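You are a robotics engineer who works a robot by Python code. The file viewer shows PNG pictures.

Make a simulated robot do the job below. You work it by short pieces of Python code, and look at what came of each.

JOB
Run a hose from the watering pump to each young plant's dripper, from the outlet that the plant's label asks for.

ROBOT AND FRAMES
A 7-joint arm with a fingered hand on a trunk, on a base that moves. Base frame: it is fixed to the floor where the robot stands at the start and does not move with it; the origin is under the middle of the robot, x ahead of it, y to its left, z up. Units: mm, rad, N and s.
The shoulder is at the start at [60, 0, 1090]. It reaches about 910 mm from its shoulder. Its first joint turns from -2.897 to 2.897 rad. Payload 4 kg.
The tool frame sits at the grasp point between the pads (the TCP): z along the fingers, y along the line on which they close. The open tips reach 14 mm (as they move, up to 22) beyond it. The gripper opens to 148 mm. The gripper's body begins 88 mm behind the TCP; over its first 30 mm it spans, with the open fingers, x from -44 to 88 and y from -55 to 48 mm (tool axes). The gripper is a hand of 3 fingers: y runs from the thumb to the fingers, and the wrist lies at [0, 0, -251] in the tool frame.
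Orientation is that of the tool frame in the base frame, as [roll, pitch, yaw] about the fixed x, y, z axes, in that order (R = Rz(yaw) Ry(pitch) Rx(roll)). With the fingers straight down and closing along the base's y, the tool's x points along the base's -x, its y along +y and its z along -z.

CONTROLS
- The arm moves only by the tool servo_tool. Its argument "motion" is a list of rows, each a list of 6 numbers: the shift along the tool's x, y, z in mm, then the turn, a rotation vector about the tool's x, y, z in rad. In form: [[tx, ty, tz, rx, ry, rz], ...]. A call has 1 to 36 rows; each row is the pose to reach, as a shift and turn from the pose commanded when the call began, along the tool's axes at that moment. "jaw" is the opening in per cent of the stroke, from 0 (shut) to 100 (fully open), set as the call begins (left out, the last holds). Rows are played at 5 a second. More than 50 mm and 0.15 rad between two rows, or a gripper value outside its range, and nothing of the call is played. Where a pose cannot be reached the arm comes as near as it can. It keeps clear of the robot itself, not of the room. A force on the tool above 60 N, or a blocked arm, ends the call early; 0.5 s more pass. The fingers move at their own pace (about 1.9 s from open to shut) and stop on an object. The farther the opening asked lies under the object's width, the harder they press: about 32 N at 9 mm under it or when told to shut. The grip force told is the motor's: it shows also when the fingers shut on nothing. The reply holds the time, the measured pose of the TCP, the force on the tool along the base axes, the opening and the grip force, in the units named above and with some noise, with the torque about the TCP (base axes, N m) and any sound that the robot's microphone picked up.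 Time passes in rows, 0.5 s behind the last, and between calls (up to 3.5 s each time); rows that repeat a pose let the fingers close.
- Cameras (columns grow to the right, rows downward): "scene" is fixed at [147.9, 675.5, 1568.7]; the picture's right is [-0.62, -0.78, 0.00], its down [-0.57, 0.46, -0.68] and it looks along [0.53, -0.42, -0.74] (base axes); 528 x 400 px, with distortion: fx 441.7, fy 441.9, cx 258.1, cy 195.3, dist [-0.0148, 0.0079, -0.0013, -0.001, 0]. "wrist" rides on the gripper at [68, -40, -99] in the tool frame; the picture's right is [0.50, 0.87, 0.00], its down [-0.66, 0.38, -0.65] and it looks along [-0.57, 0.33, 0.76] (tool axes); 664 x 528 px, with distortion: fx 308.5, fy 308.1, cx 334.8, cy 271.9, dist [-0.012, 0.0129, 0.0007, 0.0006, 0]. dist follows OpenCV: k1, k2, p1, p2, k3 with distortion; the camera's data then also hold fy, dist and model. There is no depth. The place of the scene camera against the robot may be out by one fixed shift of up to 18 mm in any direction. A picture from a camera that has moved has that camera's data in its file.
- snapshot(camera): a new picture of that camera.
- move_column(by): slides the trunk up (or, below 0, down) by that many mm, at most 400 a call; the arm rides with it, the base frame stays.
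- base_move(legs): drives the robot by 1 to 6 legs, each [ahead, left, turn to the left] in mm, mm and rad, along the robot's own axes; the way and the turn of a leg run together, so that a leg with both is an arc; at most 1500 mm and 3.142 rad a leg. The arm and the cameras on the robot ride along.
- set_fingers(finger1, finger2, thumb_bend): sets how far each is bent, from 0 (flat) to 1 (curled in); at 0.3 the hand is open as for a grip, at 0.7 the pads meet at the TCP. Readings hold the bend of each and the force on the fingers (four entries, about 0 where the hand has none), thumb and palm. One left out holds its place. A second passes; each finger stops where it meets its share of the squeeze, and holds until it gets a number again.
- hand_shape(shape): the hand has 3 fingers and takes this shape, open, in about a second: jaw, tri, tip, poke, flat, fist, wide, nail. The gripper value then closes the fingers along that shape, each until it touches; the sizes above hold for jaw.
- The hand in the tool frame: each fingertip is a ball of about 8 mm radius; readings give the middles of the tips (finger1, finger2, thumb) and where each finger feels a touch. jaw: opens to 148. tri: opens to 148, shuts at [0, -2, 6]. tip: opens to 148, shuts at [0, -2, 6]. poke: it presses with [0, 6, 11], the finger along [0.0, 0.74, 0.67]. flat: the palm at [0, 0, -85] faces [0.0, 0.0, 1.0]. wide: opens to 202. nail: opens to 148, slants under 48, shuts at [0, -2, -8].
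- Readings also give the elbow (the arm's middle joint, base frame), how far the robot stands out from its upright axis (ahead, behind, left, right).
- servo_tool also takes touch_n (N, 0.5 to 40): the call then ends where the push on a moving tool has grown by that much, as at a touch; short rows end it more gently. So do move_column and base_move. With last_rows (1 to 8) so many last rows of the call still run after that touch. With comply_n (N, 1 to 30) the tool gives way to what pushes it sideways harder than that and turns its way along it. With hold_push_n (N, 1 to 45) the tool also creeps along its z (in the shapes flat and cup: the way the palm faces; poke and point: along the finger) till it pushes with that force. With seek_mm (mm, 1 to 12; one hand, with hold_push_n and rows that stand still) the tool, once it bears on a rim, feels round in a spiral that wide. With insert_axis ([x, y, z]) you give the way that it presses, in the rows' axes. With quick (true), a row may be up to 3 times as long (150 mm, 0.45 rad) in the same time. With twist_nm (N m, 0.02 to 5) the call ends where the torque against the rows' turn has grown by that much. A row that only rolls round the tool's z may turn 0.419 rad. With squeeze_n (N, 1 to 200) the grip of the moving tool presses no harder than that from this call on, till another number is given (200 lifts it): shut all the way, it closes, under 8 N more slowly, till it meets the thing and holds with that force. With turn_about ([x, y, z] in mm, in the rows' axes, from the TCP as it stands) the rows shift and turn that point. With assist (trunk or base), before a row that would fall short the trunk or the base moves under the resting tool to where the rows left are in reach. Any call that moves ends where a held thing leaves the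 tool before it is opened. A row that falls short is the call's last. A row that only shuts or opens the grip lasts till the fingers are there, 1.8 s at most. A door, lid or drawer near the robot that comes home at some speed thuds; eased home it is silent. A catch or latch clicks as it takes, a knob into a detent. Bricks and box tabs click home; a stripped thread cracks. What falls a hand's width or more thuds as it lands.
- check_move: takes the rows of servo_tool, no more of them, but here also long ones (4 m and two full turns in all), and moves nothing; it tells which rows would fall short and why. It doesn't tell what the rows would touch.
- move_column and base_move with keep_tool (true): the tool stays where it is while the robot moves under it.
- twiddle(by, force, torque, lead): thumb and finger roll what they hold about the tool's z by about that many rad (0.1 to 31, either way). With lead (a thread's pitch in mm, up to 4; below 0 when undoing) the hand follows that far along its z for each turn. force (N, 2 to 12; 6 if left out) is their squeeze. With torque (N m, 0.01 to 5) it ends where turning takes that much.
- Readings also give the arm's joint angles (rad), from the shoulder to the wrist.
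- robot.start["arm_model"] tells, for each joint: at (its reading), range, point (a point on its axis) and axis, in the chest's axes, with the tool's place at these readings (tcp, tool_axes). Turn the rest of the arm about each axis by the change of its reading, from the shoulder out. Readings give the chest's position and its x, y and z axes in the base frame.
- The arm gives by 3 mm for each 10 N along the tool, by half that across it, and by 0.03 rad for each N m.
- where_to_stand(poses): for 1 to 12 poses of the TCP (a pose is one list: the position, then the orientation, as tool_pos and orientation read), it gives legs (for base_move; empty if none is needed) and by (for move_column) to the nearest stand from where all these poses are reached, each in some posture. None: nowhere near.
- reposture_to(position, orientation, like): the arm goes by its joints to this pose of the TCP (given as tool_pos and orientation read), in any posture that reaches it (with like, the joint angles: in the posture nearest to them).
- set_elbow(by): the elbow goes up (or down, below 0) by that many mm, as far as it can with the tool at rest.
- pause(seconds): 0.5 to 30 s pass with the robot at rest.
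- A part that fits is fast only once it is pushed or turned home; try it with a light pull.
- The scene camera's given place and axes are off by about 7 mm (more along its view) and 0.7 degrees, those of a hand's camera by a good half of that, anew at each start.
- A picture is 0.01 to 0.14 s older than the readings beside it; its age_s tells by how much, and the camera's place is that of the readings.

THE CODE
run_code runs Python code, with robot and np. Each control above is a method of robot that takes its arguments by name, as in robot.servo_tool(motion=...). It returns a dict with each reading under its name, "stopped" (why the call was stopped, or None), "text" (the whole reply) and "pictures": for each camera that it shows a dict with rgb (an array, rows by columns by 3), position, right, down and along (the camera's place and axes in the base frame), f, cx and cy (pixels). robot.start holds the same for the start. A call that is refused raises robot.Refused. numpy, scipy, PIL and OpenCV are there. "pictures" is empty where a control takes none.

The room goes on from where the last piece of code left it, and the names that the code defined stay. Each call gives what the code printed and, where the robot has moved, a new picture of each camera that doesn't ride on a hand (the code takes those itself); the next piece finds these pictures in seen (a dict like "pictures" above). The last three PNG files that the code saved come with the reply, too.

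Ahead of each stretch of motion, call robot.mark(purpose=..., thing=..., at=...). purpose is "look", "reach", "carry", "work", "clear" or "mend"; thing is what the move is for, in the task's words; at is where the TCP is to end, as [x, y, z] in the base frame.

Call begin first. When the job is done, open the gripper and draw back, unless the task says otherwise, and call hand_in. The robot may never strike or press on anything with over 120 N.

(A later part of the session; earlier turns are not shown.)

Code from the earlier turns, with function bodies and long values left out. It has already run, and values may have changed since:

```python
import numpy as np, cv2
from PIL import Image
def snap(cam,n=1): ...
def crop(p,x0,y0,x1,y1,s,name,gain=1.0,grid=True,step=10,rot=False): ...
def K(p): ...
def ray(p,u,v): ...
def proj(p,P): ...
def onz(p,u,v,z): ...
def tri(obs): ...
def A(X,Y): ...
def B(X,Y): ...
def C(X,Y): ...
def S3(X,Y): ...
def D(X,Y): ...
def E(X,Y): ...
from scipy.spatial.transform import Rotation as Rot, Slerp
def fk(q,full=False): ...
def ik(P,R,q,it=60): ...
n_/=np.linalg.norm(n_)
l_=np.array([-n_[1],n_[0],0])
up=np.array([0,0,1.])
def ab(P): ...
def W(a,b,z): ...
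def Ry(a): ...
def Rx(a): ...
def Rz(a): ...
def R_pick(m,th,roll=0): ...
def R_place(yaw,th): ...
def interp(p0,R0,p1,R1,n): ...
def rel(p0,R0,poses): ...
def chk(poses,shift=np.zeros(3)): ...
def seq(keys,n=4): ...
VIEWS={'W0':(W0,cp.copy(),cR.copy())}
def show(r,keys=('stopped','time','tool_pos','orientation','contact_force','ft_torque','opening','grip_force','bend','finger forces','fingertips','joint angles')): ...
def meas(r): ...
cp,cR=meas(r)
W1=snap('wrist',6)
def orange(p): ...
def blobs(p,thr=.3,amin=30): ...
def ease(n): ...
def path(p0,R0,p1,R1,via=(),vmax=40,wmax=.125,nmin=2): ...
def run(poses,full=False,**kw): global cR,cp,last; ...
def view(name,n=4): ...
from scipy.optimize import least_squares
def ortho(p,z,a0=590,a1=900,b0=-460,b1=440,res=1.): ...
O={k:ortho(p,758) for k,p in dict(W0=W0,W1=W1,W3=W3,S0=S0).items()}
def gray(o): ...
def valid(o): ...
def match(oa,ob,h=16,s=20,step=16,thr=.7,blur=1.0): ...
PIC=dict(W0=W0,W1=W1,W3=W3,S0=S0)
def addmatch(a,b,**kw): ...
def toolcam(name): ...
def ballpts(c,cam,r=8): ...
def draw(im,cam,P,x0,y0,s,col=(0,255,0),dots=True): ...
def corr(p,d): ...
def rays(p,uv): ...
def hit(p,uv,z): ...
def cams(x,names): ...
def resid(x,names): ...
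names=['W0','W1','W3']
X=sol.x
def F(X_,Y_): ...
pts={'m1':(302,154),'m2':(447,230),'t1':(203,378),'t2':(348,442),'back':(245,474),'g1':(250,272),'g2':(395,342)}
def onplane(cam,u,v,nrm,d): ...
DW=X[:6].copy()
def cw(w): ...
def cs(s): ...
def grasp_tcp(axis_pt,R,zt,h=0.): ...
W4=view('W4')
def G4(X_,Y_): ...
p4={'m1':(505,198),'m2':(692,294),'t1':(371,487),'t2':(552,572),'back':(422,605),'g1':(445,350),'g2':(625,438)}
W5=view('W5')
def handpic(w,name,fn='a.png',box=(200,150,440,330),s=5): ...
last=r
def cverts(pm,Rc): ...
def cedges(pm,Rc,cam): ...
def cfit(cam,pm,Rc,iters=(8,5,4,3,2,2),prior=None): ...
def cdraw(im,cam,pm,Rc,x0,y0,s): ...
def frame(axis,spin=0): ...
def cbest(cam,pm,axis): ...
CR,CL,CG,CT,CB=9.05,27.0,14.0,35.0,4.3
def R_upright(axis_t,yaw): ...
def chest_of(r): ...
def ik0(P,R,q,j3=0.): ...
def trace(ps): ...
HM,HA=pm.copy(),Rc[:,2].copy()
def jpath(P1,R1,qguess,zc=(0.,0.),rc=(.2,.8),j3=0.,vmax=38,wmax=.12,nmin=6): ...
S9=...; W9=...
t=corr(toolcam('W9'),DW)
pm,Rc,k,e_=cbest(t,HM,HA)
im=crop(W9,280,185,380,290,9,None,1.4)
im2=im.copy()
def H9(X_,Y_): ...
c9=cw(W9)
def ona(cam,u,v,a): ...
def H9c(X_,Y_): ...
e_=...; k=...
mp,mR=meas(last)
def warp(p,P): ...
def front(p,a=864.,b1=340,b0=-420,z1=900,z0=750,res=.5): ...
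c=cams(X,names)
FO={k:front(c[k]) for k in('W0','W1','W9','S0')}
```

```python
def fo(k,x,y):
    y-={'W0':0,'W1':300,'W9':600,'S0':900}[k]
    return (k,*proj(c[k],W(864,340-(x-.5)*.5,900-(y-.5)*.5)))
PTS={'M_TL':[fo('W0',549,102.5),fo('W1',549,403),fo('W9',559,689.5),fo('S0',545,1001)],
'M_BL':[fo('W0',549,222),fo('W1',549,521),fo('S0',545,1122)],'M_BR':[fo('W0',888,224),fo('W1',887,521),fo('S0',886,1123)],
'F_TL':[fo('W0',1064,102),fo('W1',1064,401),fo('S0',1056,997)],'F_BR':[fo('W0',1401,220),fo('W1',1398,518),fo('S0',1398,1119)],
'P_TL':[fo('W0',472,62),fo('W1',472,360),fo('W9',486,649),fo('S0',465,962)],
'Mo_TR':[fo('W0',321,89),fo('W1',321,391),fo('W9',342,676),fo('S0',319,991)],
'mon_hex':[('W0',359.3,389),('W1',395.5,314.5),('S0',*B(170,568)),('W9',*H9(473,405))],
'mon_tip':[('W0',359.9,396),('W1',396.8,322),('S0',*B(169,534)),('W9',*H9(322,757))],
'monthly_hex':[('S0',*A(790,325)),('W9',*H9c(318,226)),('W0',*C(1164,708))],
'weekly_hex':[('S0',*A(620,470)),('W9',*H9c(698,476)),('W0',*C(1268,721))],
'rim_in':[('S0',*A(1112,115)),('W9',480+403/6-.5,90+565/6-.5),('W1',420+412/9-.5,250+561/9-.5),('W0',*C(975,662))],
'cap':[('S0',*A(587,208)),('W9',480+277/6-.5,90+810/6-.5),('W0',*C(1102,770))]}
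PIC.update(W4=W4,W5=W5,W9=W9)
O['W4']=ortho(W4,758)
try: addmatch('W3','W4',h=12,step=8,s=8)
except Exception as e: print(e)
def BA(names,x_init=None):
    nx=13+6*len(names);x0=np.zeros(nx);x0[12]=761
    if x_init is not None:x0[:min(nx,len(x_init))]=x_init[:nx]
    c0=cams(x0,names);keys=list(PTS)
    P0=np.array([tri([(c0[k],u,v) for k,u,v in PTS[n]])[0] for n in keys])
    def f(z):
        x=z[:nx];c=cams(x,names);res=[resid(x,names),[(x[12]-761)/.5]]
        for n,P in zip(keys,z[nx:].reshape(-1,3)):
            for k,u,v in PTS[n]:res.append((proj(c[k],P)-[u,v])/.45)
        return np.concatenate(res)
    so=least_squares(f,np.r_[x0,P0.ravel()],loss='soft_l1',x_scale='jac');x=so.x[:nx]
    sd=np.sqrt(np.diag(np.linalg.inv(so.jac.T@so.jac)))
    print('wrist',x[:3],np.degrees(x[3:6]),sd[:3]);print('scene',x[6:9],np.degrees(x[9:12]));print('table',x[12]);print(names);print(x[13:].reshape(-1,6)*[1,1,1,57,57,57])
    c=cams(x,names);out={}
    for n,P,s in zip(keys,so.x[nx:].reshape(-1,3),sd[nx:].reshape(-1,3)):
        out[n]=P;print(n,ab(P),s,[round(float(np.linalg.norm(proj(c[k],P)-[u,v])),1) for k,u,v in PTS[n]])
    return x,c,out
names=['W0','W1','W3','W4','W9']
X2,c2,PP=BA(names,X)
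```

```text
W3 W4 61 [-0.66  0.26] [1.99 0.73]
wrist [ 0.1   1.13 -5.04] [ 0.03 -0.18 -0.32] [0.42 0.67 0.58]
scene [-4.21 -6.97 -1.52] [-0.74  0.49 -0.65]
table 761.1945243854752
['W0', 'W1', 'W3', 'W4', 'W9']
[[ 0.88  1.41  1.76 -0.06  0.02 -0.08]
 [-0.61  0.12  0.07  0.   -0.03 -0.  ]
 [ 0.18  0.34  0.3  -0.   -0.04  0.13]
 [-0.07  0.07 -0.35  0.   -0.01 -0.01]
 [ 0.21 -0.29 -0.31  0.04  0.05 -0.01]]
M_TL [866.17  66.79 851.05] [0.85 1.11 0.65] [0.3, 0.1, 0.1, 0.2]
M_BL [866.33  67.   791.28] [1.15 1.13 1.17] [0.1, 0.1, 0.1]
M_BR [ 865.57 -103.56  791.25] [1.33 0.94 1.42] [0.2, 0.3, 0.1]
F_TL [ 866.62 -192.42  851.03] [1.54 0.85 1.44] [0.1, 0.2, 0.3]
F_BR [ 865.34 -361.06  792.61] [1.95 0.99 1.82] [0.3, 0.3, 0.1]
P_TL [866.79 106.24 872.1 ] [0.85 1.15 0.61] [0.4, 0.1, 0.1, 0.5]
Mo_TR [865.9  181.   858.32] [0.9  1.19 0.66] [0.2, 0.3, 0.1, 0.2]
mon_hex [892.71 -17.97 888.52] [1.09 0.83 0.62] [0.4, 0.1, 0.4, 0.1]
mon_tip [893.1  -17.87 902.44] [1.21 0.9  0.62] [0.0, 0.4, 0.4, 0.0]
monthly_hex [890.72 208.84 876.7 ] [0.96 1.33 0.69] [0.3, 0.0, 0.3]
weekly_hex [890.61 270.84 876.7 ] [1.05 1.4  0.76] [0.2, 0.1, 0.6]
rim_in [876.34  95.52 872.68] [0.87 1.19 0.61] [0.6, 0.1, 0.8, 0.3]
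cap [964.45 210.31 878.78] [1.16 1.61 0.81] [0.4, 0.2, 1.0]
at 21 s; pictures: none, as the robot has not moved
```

```python
DW=X2[:6].copy();DS=X2[6:12].copy()
for k in p4:
    P,e_=tri([(c2['W3'],*F(*pts[k])),(c2['W4'],*G4(*p4[k]))]);print(k,ab(P),e_,ab(onz(c2['W4'],*G4(*p4[k]),770)),ab(onz(c2['W3'],*F(*pts[k]),770)))
def pnp(cam,obs,pm,Rc,free=(),dims=None,prior=None):
    """obs: (ring,k,u,v)"""
    dims=dict(dims or dict(CR=CR,CL=CL,CG=CG,CT=CT,CB=CB))
    def f(d):
        D_=dict(dims);D_.update(zip(free,d[6:]));R=Rc@Rot.from_rotvec(d[3:6]).as_matrix()
        rr=[(D_['CR'],0),(D_['CR'],D_['CG']),(D_['CR'],D_['CL']),(D_['CB'],D_['CT'])]
        P=np.array([pm+d[:3]+R@[rr[i][0]*np.cos(k*np.pi/4),rr[i][0]*np.sin(k*np.pi/4),rr[i][1]] for i,k,u,v in obs])
        e=(proj(cam,P)-np.array([o[2:] for o in obs])).ravel()
        return e if prior is None else np.r_[e,prior(pm+d[:3],R)]
    so=least_squares(f,np.r_[np.zeros(6),[dims[k] for k in free]])
    return pm+so.x[:3],Rc@Rot.from_rotvec(so.x[3:6]).as_matrix(),dict(zip(free,so.x[6:].round(2))),np.sqrt((so.fun**2).mean())
def facing(cam,pm,axis):
    """frame with vertices 0..3 facing the camera, running left to right in the picture"""
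    a=axis/np.linalg.norm(axis);e=cam['position']-pm;e-=a*(e@a);e/=np.linalg.norm(e)
    R=np.stack([e,np.cross(a,e),a],1)@Rz(-3*np.pi/8);return R
I5=lambda x,y:(270+x/9-.5,180+y/9-.5)
cam=cw(W5);R0=facing(cam,W(639,-148,770),l_);V=cverts(W(639,-148,770),R0);print(proj(cam,V[0][:4]))
o5=[(0,3,*I5(332,120)),(0,2,*I5(425,172)),(0,1,*I5(555,240)),(0,0,*I5(677,300)),(1,3,*I5(208,398)),(1,2,*I5(285,450)),(1,1,*I5(420,520)),(1,0,*I5(538,563)),(2,3,*I5(82,648)),(2,2,*I5(152,708)),(2,1,*I5(285,778)),(2,0,*I5(398,822))]
if proj(cam,V[0][0])[0]<proj(cam,V[0][3])[0]: o5=[(i,3-k,u,v) for i,k,u,v in o5];FLIP=True
else: FLIP=False
a_=pnp(cam,o5,W(639,-148,770),R0,free=('CR','CL','CG'),prior=lambda p,R:[(p[2]-769.8)*10,R[2,2]*100]);print(ab(a_[0]),ab(a_[1][:,2]),a_[2:],FLIP)
```

```text
m1 [ 648.84 -148.04  771.54] [0.1, 0.1] [ 648.55 -147.89  770.  ] [ 648.73 -148.06  770.  ]
m2 [ 630.67 -148.22  773.93] [0.1, 0.1] [ 629.34 -147.89  770.  ] [ 630.07 -148.22  770.  ]
t1 [ 648.61 -120.15  772.99] [0.2, 0.2] [ 648.1  -119.22  770.  ] [ 648.3  -119.83  770.  ]
t2 [ 631.19 -121.09  777.88] [0.7, 0.7] [ 628.85 -118.32  770.  ] [ 629.64 -120.51  770.  ]
back [ 639.79 -112.06  774.2 ] [0.3, 0.3] [ 638.86 -110.39  770.  ] [ 639.12 -111.54  770.  ]
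g1 [ 648.63 -134.1   774.74] [0.3, 0.3] [ 647.48 -133.57  770.  ] [ 648.49 -133.43  770.  ]
g2 [ 630.75 -134.28  776.23] [0.0, 0.0] [ 628.61 -133.16  770.  ] [ 629.81 -133.81  770.  ]
[[343.86 211.1 ]
 [333.34 206.35]
 [317.82 198.04]
 [307.79 191.76]]
[ 638.34 -147.52  769.8 ] [-0.  1.  0.] ({'CR': np.float64(9.39), 'CL': np.float64(27.82), 'CG': np.float64(13.95)}, np.float64(0.521245686181632)) False
at 21 s; pictures: none, as the robot has not moved
```

```python
CR,CL,CG,CT,CB=9.39,27.8,13.95,35.6,4.3
I9=lambda x,y:(280+x/9-.5,185+y/9-.5)
t=corr(toolcam('W9'),DW)
o9=[(0,3,*I9(366,102)),(0,2,*I9(455,153)),(0,1,*I9(607,207)),(0,0,*I9(701,243)),(1,2,*I9(340,425)),(1,1,*I9(487,487)),(1,0,*I9(575,510)),(2,3,*I9(160,632)),(2,2,*I9(243,690)),(2,1,*I9(381,740)),(2,0,*I9(484,757))]
pm,Rc,_,e_=pnp(t,o9,HM,facing(t,HM,HA));print(pm,Rc[:,2],e_)
pm2,Rc2,k,e_=cfit(t,pm,Rc,iters=(2,2));print(pm2,Rc2[:,2],k,e_)
for c_ in last['fingertips']:
    d=np.array(c_)-pm;s=d@Rc[:,2];print(s,np.linalg.norm(d-s*Rc[:,2]),d-s*Rc[:,2])
mp,mR=meas(last);print('mouth',ab(mp+mR@pm),ab(mR@Rc[:,2]),ab(mp+mR@pm2),ab(mR@Rc2[:,2]))
c9=cw(W9)
for k,xy in dict(tip=(322,757),hextop=(446,468),hexbot=(500,341),hl=(242,375),hr=(650,560)).items():print(k,ona(c9,*H9(*xy),892.8))
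im=crop(W9,280,185,380,290,9,None,1.4);cdraw(im,t,pm,Rc,280,185,9);Image.fromarray(im).save('b.png')
s9=cs(S9);im=crop(S9,195,90,255,150,16,None,1.4)
for c_ in last['fingertips']:draw(im,s9,ballpts(mp+mR@np.array(c_),s9),195,90,16)
cdraw(im,s9,mp+mR@pm,mR@Rc,195,90,16);draw(im,s9,np.array([PP['mon_tip'],PP['mon_hex']]),195,90,16,(255,0,0),False);Image.fromarray(im).save('a.png')
```

```text
[13.03 -7.51 20.93] [-0.92  0.1  -0.39] 0.4146870793424035
[13.59 -8.03 19.43] [-0.9   0.1  -0.42] 58 0.22356156633752944
10.260500531642988 17.08754410548714 [ 5.26 13.52 -9.02]
26.135180511694124 14.803467437149585 [ 2.5  14.41 -2.32]
15.035827308810141 14.029572943570285 [  0.93 -12.93  -5.36]
mouth [874.21 -16.76 929.6 ] [-0.    0.03  1.  ] [872.71 -17.51 929.65] [-0.03  0.03  1.  ]
tip [892.8  -18.07 903.05]
hextop [892.8  -18.03 891.58]
hexbot [892.8  -18.03 886.69]
hl [892.8  -26.92 892.44]
hr [892.8   -8.68 890.64]
at 21 s; pictures: b.png, a.png
```

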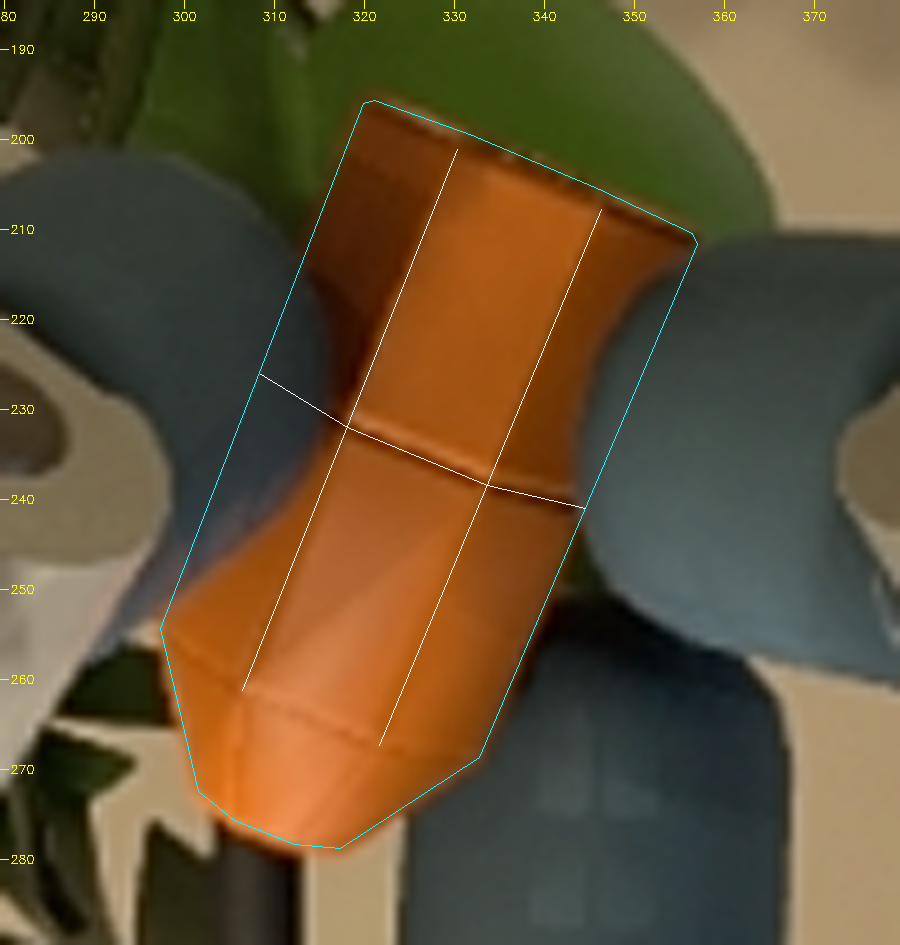

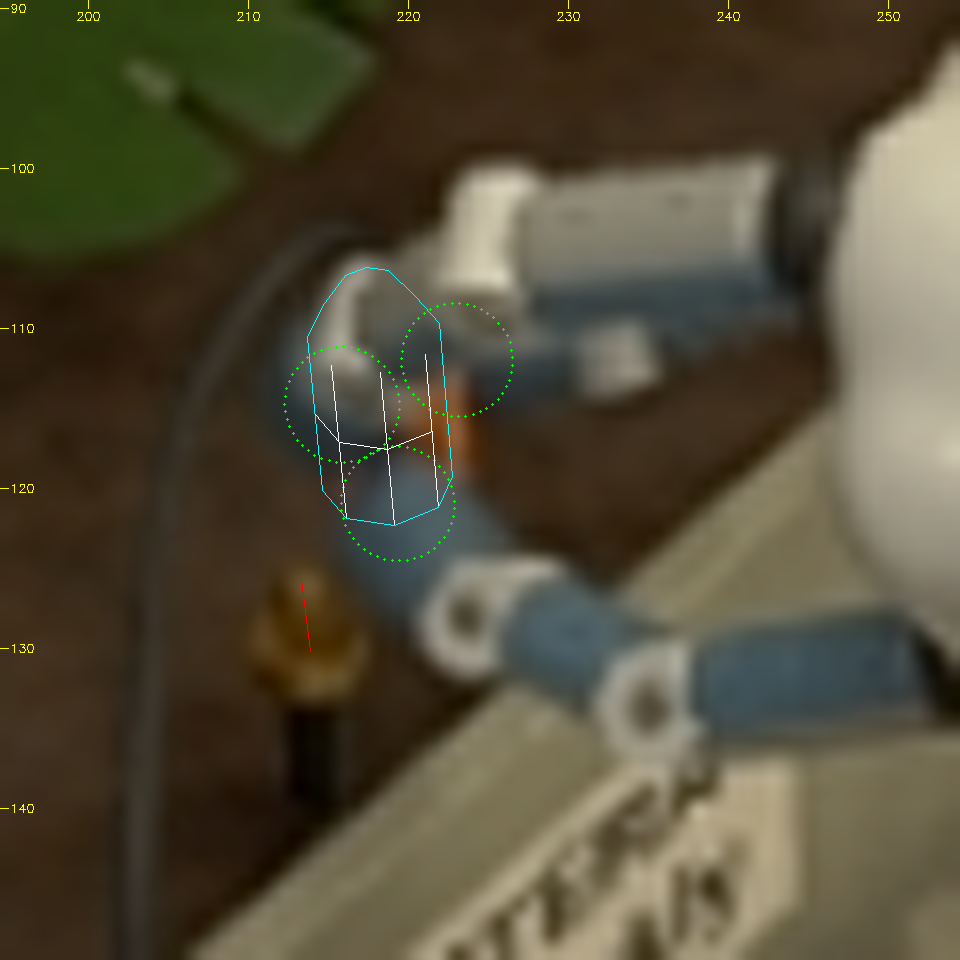

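```python
HM=(pm+pm2)/2;HA=Rc[:,2]+Rc2[:,2];HA/=np.linalg.norm(HA);HRc=Rc.copy()
def align_to(target,HM,HA,gain=1.):
    """commanded pose that puts the mouth at target with the axis upright, allowing for the present lag of the arm"""
    mp,mR=meas(last);a=mR@HA;dR=Rot.from_rotvec(np.cross(a,up)*gain).as_matrix()
    newm=target-dR@mR@HM
    return cp+(newm-mp),dR@cR
NIP=W(892.8,-18.05,903)
P1,R1=align_to(NIP+up*5,HM,HA)
r=run(path(cp,cR,P1,R1,via=[cp+(P1-cp)*[.8,.8,.3]],vmax=9))
W10=view('W10');S10=snap('scene',6)
t=corr(toolcam('W10'),DW);pm,Rc,k,e_=cfit(t,HM,HRc,iters=(3,2,2));print(pm,Rc[:,2],k,e_)
mp,mR=meas(last);print('mouth',ab(mp+mR@pm),ab(mR@Rc[:,2]))
def nipdraw(im,cam,tip,x0,y0,s):
    tt=np.linspace(0,2*np.pi,25);ring=np.stack([np.cos(tt),np.sin(tt),0*tt],1)
    for r_,z in((2.4,0),(3.7,-11.4),(9,-11.4)):draw(im,cam,tip+ring*r_+up*z,x0,y0,s,(0,255,0),False)
    draw(im,cam,np.array([tip,tip+up*45]),x0,y0,s,(0,255,0),False)
im=crop(W10,280,135,400,290,7,None,1.4);im2=im.copy();cdraw(im2,t,pm,Rc,280,135,7);nipdraw(im2,cw(W10),NIP,280,135,7);Image.fromarray(np.hstack([im,im2])).save('a.png')
```

```text
time: 22.2
tool_pos: [847.3, 236.7, 925.9]
orientation: [2.895, 1.142, -2.927]
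contact_force: [0.4, -0.2, 0.8]
ft_torque: [-0.03, -0.02, 0.0]
opening: 12.4
grip_force: 17.8
bend: [0.67, 0.67, 0.67]
finger forces: [9.3, 8.7, 0.0, 0.1, 17.7, 0.0]
fingertips: [[8.9, 7.0, 7.9], [-8.4, 9.4, 8.4], [0.2, -19.0, 9.7]]
touch: [[11.1, 1.9, 16.3], [-8.3, 5.0, 7.7], [0.4, -14.1, 9.9]]
joint angles: [-0.021, 0.689, 0.14, 2.175, -0.374, -0.862, -1.44]
joints allow a turn about the tool's z of: [6.283, -3.491]
meas-cmd [ 1.6   0.64 -4.29] [-0.25  0.34  0.27]
[14.32 -7.68 16.43] [-0.91  0.09 -0.4 ] 59 0.19009656433517083
mouth [889.54 -20.63 905.47] [ 0.01 -0.02  1.  ]
at 23 s; pictures: scene, a.png
```

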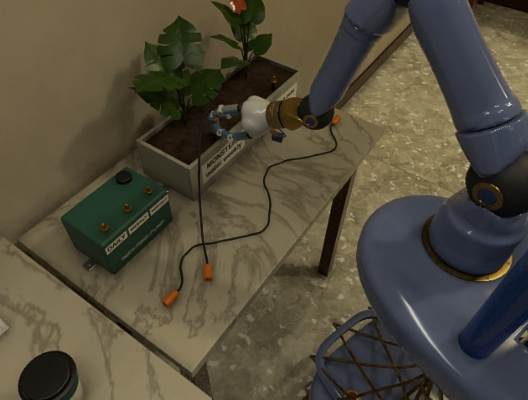

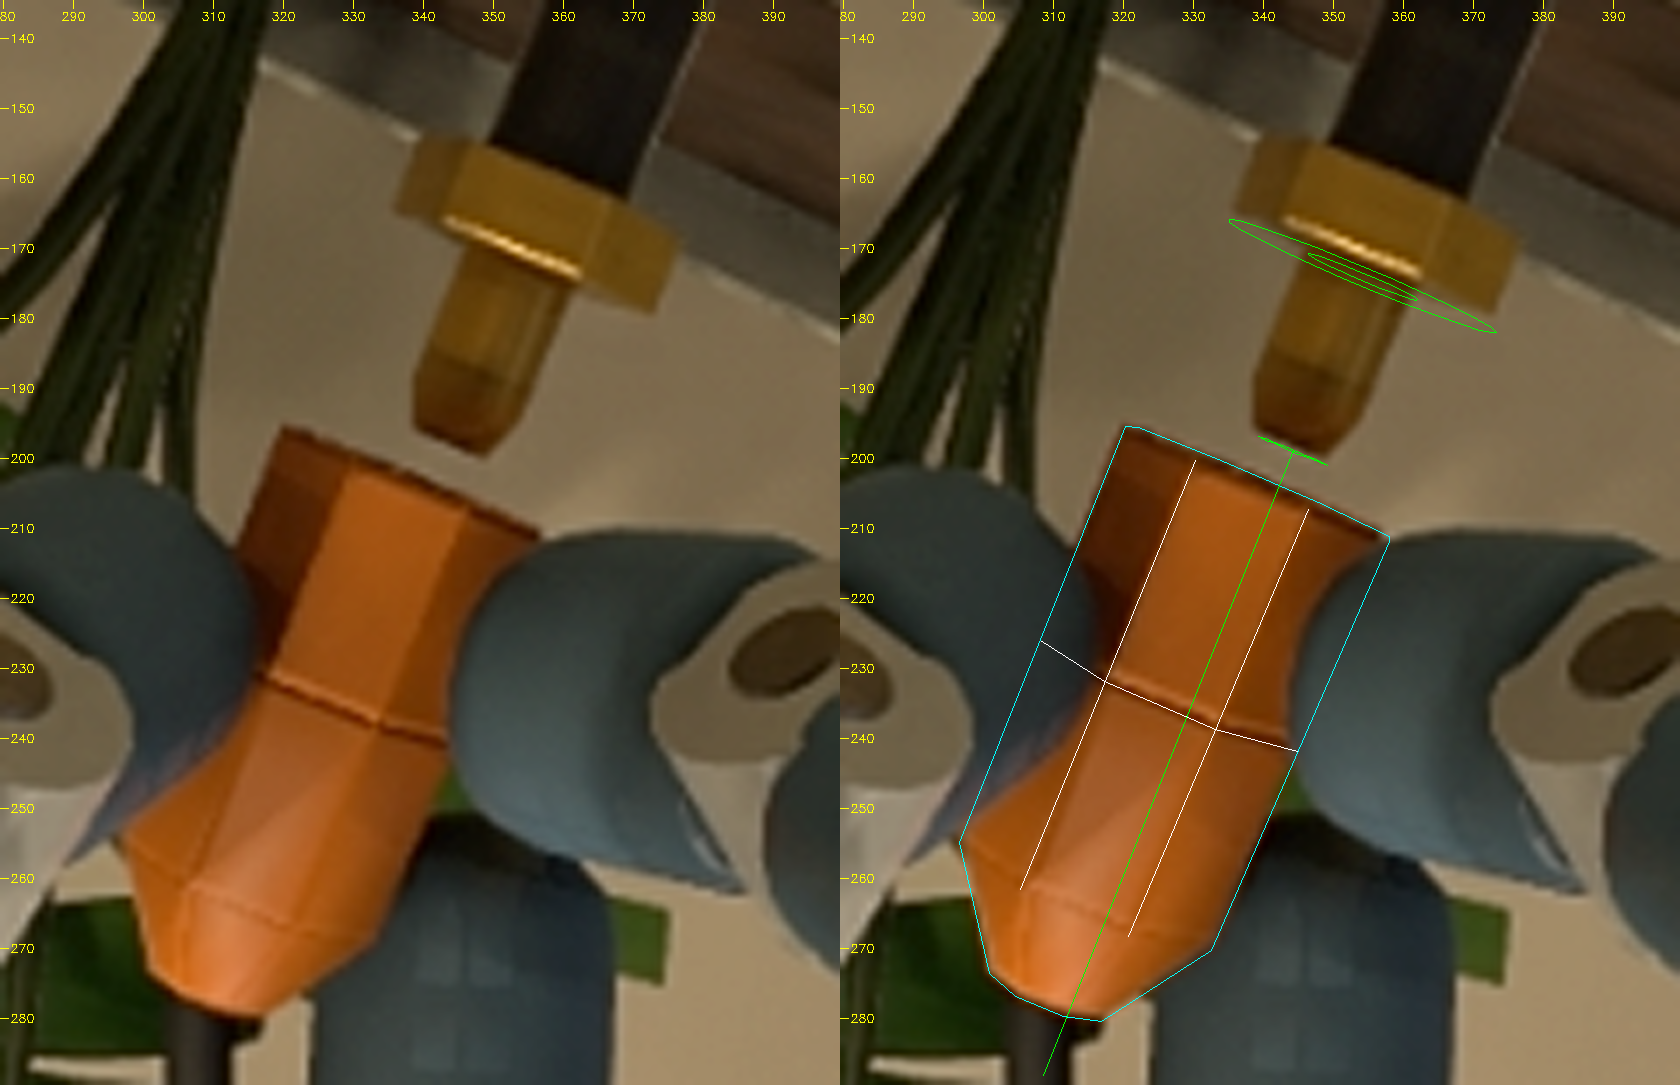

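```python
print('mouth by HM',ab(mp+mR@HM))
c10=cw(W10)
def onz_near(cam,u,v,P):
    d=ray(cam,u,v);return cam['position']+d*((P-cam['position'])@d)
tipseen=onz_near(c10,280+452/7-.5,135+441/7-.5,NIP);mouthseen=onz_near(c10,280+412/7-.5,135+481/7-.5,mp+mR@HM)
print(ab(tipseen),ab(mouthseen));d=tipseen-mouthseen;d[2]=0;print(ab(d))
r=run([(cp+d*s,cR) for s in(.5,1)])
W11=view('W11')
mp,mR=meas(last);print('mouth by HM',ab(mp+mR@HM))
def inspic(name,fn='a.png',tip=None):
    w=VIEWS[name][0];t=corr(toolcam(name),DW)
    im=crop(w,280,135,400,290,7,None,1.4);im2=im.copy();cdraw(im2,t,HM,HRc,280,135,7);draw(im2,t,np.array([HM,HM-HA*25]),280,135,7,(255,0,255),False)
    nipdraw(im2,cw(w),NIP if tip is None else tip,280,135,7);Image.fromarray(np.hstack([im,im2])).save(fn)
inspic('W11')
```

```text
mouth by HM [893.33 -20.08 904.87]
[892.91 -18.28 902.48] [893.15 -19.72 905.72]
[-0.24  1.43  0.  ]
time: 23.6
tool_pos: [844.6, 237.3, 926.8]
orientation: [2.897, 1.142, -2.927]
contact_force: [-0.2, 0.5, -0.7]
ft_torque: [-0.02, -0.05, -0.03]
opening: 12.4
grip_force: 17.8
bend: [0.67, 0.67, 0.67]
finger forces: [9.1, 8.8, 0.1, 0.0, 17.6, 0.1]
fingertips: [[8.9, 7.0, 7.9], [-8.4, 9.4, 8.4], [0.2, -19.0, 9.7]]
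touch: [[11.1, 1.6, 16.8], [-8.5, 4.9, 8.3], [0.1, -14.8, 10.0]]
joint angles: [-0.024, 0.686, 0.14, 2.18, -0.367, -0.862, -1.443]
joints allow a turn about the tool's z of: [6.283, -3.491]
meas-cmd [-0.45 -0.06 -3.39] [-0.29  0.33  0.17]
mouth by HM [890.91 -18.77 905.77]
at 24 s; pictures: scene, a.png
```

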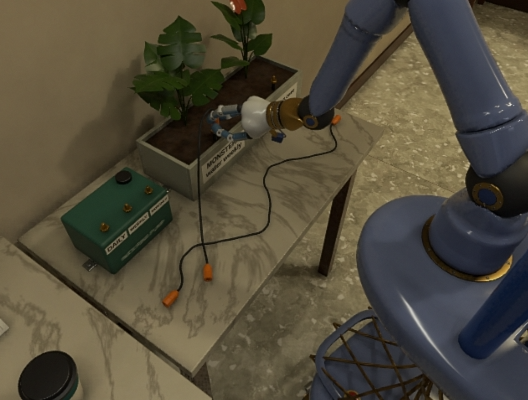

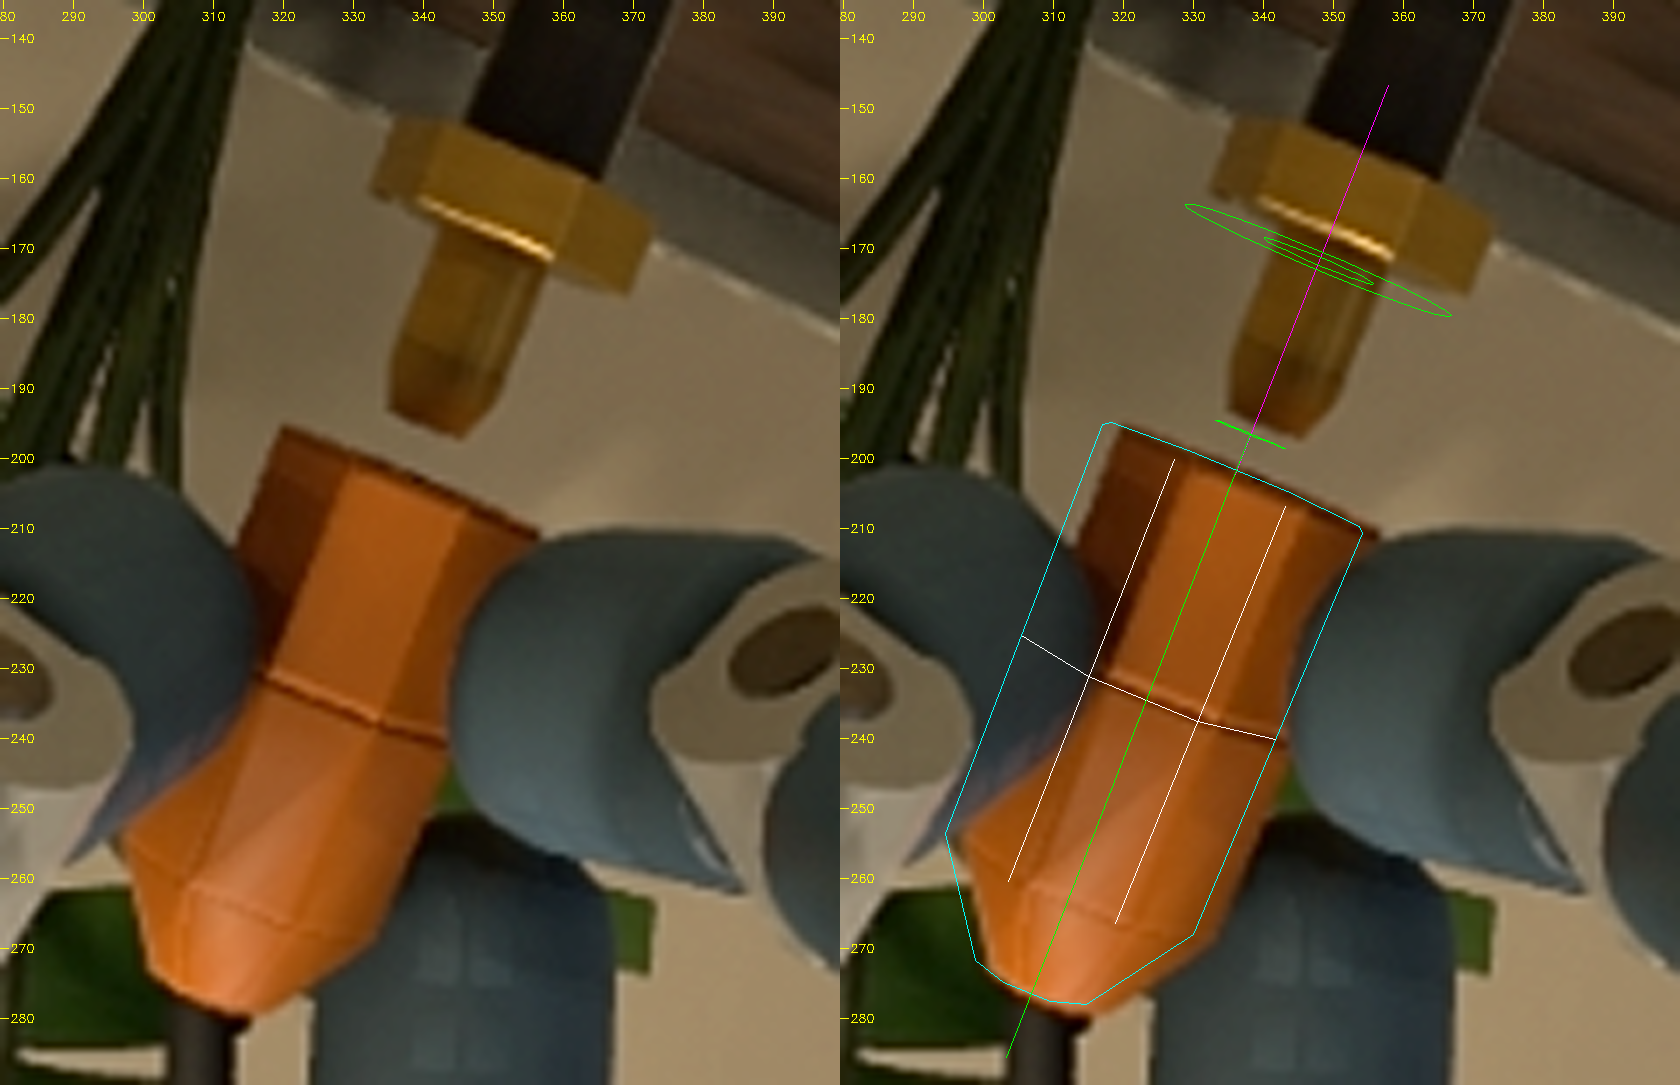

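```python
tcs=[toolcam(k) for k in VIEWS if k not in('W0',)]
TC=dict(tcs[0]);TC['position']=np.mean([q['position'] for q in tcs],0)
for k in('right','down','along'):
    v=np.mean([q[k] for q in tcs],0);TC[k]=v/np.linalg.norm(v)
print(TC['position'],np.std([q['position'] for q in tcs],0),TC['right'],TC['along'])
TCM=np.stack([TC['right'],TC['down'],TC['along']],1)
def tcam(w):
    q=dict(TC);q['rgb']=w['rgb'];return corr(q,DW)
def toolpose(name):
    """mean of the reading and of the pose that the picture's camera data imply"""
    w,p,R=VIEWS[name];R2=Rot.from_matrix(np.stack([w['right'],w['down'],w['along']],1)@TCM.T).as_matrix()
    Rm=Rot.from_matrix(np.array([R,R2])).mean().as_matrix()
    return (p+w['position']-Rm@TC['position'])/2,Rm
t=tcam(W9);HM,HRc,_,e_=pnp(t,o9,HM,facing(t,HM,HA));HA=HRc[:,2]
HM=HM-0.7*ray(t,338,203)
for k in('W9','W10','W11'):
    p,R=toolpose(k);print(k,ab(p+R@HM),ab(VIEWS[k][1]),ab(p))
p,R=toolpose('W11');dep=(NIP-(p+R@HM))@(R@ray(t,338,203));vd=R@ray(t,338,203);vd[2]=0;print('depth error',dep)
side=np.cross(up,vd);d=vd*np.clip(dep,-1.5,1.5)-side*.4
robot.mark(purpose='work',thing='push the short hose onto the Monstera dripper',at=list(map(float,cp-up*15)))
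ps=[(cp+d*min(1,i/2)-up*z,cR) for i,z in enumerate([.5,1,2,3,4,5,6.2,7.4,8.6,9.8,11,12,13,14,15,16],1)]
r=run(ps,touch_n=5)
W12=view('W12')
def inspic(name,fn='a.png',tip=None):
    w=VIEWS[name][0];t=tcam(w)
    im=crop(w,280,135,400,290,7,None,1.4);im2=im.copy();cdraw(im2,t,HM,HRc,280,135,7);draw(im2,t,np.array([HM,HM-HA*25]),280,135,7,(255,0,255),False)
    nipdraw(im2,cw(w),NIP if tip is None else tip,280,135,7);Image.fromarray(np.hstack([im,im2])).save(fn)
inspic('W12');p,R=toolpose('W12');print(ab(p+R@HM))
```

```text
[ 68.12 -39.67 -99.19] [0.87 0.47 0.57] [ 0.5   0.87 -0.  ] [-0.57  0.33  0.76]
W9 [872.77 -16.76 929.7 ] [859.41 -12.67 950.3 ] [860.22 -12.97 950.24]
W10 [891.72 -19.66 905.38] [879.59 -16.42 925.9 ] [879.46 -16.62 926.22]
W11 [889.53 -17.87 905.8 ] [877.17 -15.07 926.8 ] [877.29 -14.82 926.65]
depth error 2.856377998234372
time: 26.6
tool_pos: [848.3, 238.2, 916.7]
orientation: [2.897, 1.141, -2.927]
contact_force: [0.3, -0.5, -1.4]
ft_torque: [-0.03, -0.02, 0.03]
opening: 12.7
grip_force: 13.2
bend: [0.68, 0.66, 0.67]
finger forces: [4.9, 8.4, 0.0, 0.0, 14.1, 0.0]
fingertips: [[8.5, 8.4, 5.1], [-9.4, 10.2, 8.4], [0.3, -17.6, 8.6]]
touch: [[10.0, 2.7, 15.1], [-9.4, 4.9, 8.2], [-1.2, -13.2, 10.0]]
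joint angles: [-0.009, 0.721, 0.157, 2.164, -0.36, -0.873, -1.468]
joints allow a turn about the tool's z of: [6.283, -3.491]
stopped in row 12: the force on the tool changed by as much as was asked; the commanded pose now lies on the row's line, as far along as the tool got
meas-cmd [0. 0. 0.] [0. 0. 0.]
[892.04 -18.59 895.97]
at 28 s; pictures: scene, a.png
```

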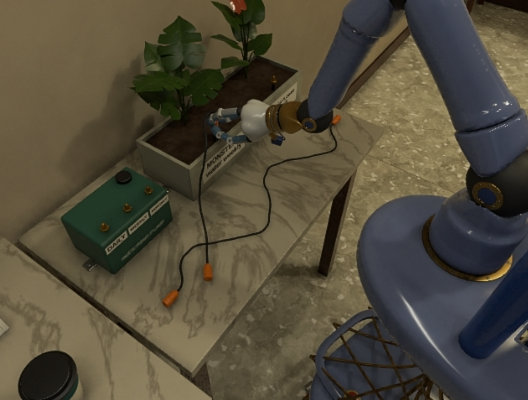

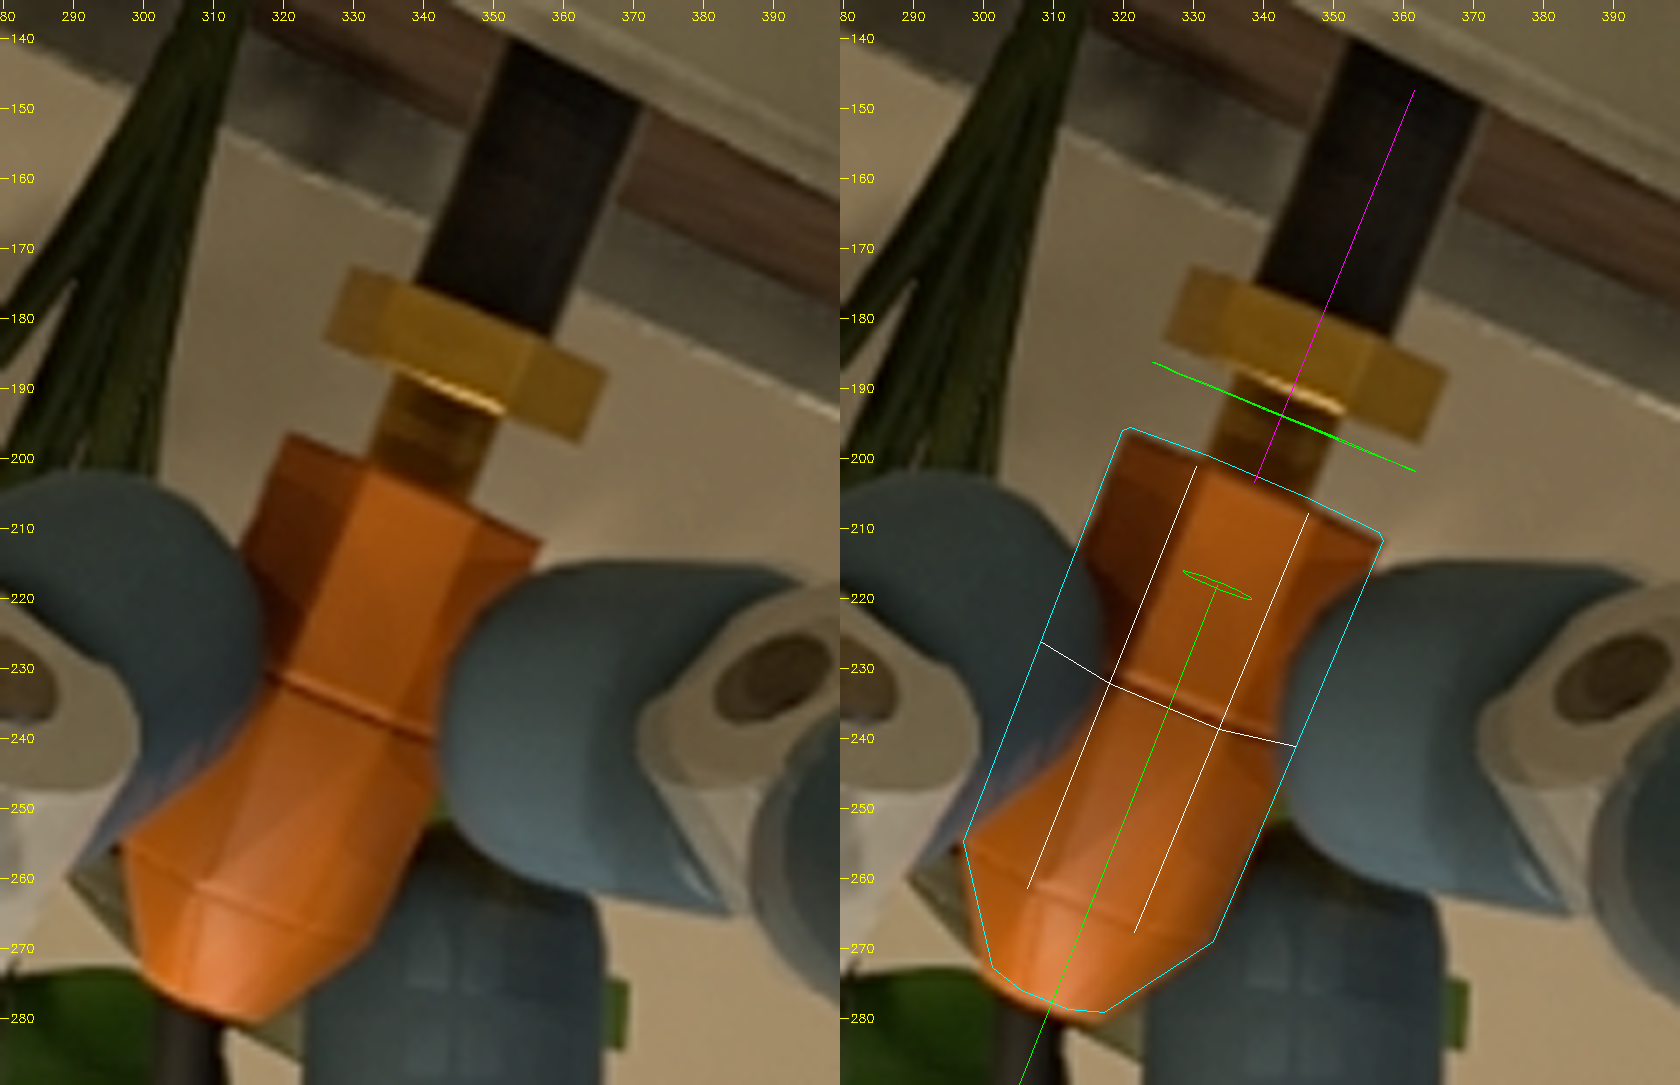

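```python
ps=[(cp-up*z,cR) for z in np.arange(1,10.1,1.)]+[(cp-up*10,cR)]*2
r=run(ps,touch_n=16)
W13=view('W13');inspic('W13');p,R=toolpose('W13');print(ab(p+R@HM))
```

```text
time: 30.8
tool_pos: [845.6, 237.5, 912.4]
orientation: [2.905, 1.156, -2.923]
contact_force: [-1.7, -2.5, 13.5]
mean force: [-1.9, -2.92, 12.75]
ft_torque: [-0.04, -0.12, -0.04]
opening: 11.6
grip_force: 16.5
bend: [0.69, 0.65, 0.67]
finger forces: [8.3, 8.4, 0.0, 0.1, 16.8, 0.0]
fingertips: [[6.8, 6.9, 6.7], [-10.0, 10.5, 8.9], [0.3, -17.6, 8.6]]
touch: [[8.4, 2.9, 15.5], [-9.8, 5.8, 9.1], [-1.4, -14.1, 10.3]]
joint angles: [-0.014, 0.742, 0.152, 2.164, -0.353, -0.904, -1.482]
joints allow a turn about the tool's z of: [6.283, -3.316]
meas-cmd [-2.7 -0.7  5.7] [ 0.   -0.88 -0.19]
[890.95 -18.46 891.49]
at 31 s; pictures: scene, a.png
```

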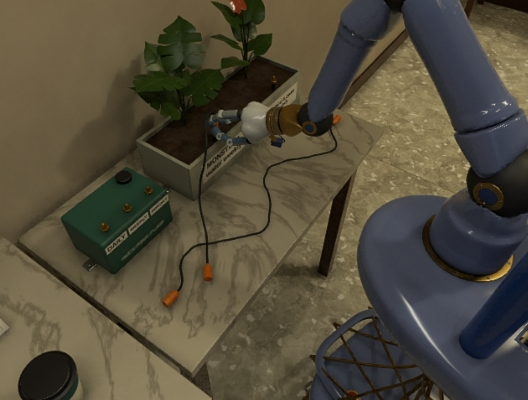

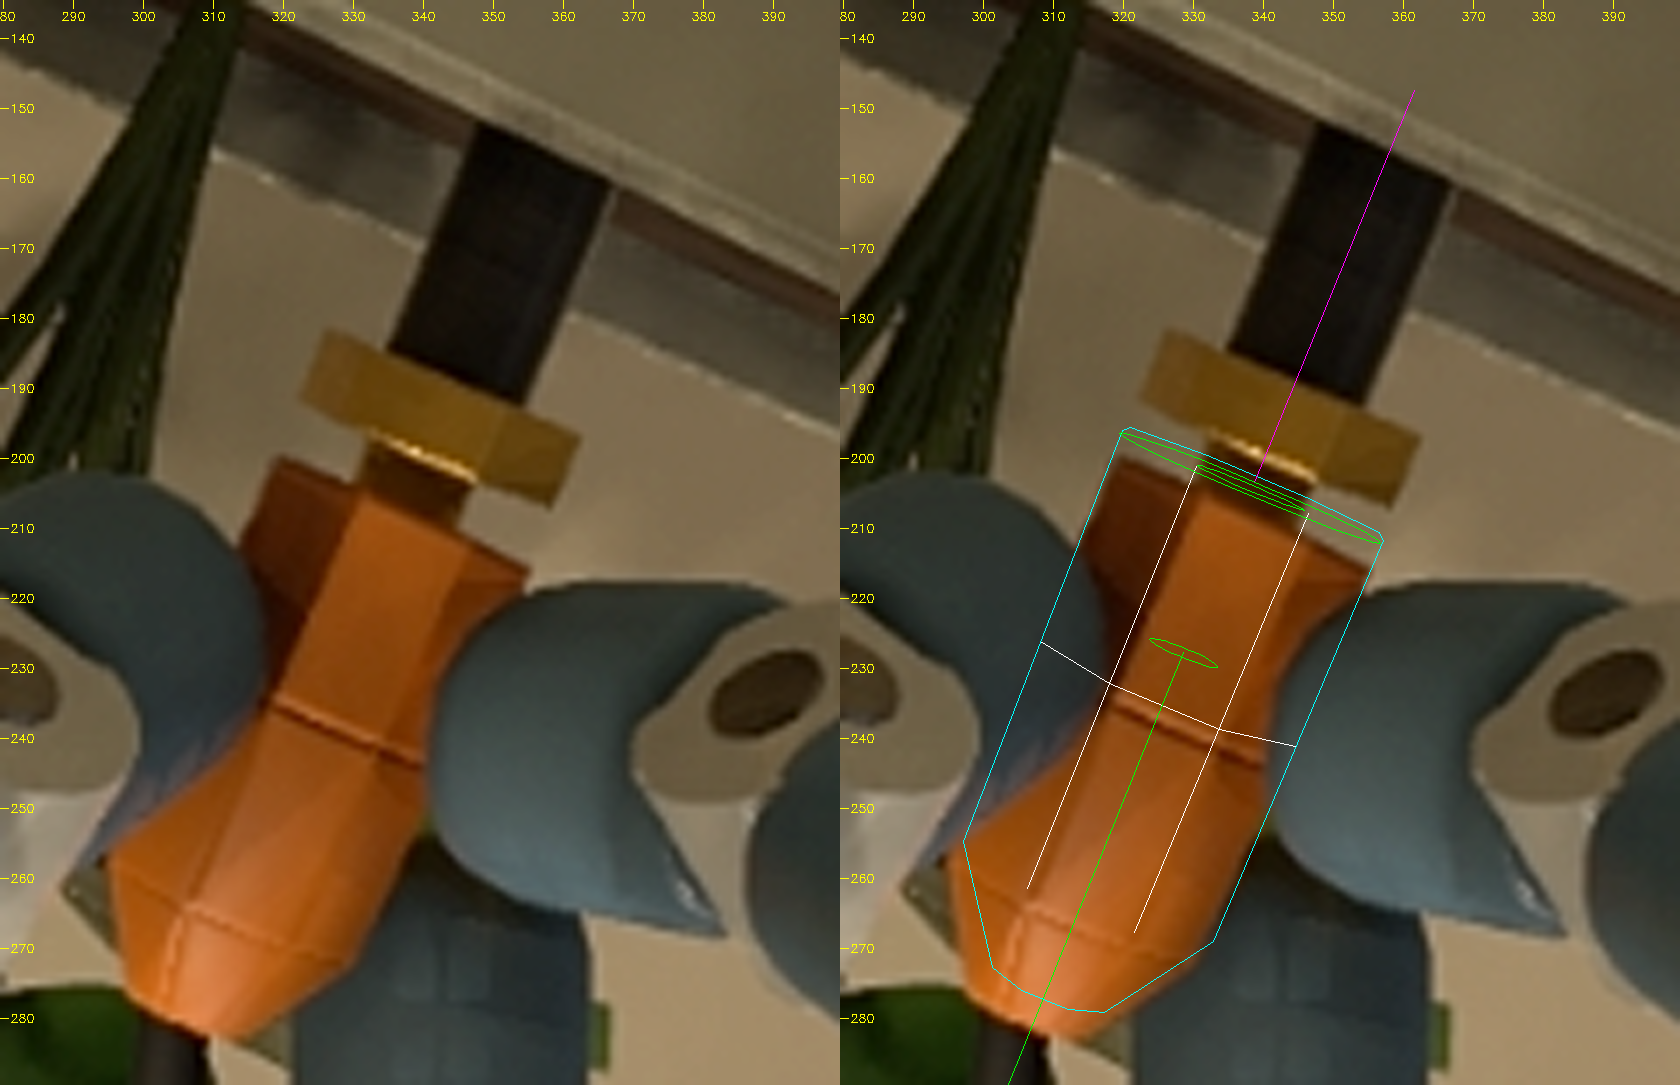

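```python
d=np.array([-.3,-.6,0])
ps=[(cp+d*min(1,z/2)-up*z,cR) for z in np.arange(1,7.1,1.)];ps+=[ps[-1]]*2
r=run(ps,touch_n=14)
W14=view('W14');inspic('W14');p,R=toolpose('W14');print(ab(p+R@HM))
```

```text
time: 33.0
tool_pos: [844.8, 236.6, 907.3]
orientation: [2.9, 1.156, -2.924]
contact_force: [-2.8, 1.1, 11.4]
mean force: [-2.0, 0.64, 12.49]
ft_torque: [-0.02, -0.12, 0.0]
opening: 9.2
grip_force: 15.2
bend: [0.7, 0.64, 0.67]
finger forces: [7.5, 8.8, 0.0, 0.1, 12.5, 0.1]
fingertips: [[6.2, 6.8, 5.9], [-13.3, 11.1, 9.4], [-0.7, -17.2, 7.9]]
touch: [[5.8, 2.6, 15.7], [-13.2, 5.2, 9.5], [-2.7, -13.0, 9.0]]
joint angles: [-0.012, 0.759, 0.15, 2.162, -0.36, -0.92, -1.485]
joints allow a turn about the tool's z of: [6.283, -3.316]
heard: snap
meas-cmd [-3.2 -1.   7.6] [ 0.12 -0.85  0.02]
[890.04 -18.56 886.02]
at 33 s; pictures: scene, a.png
```

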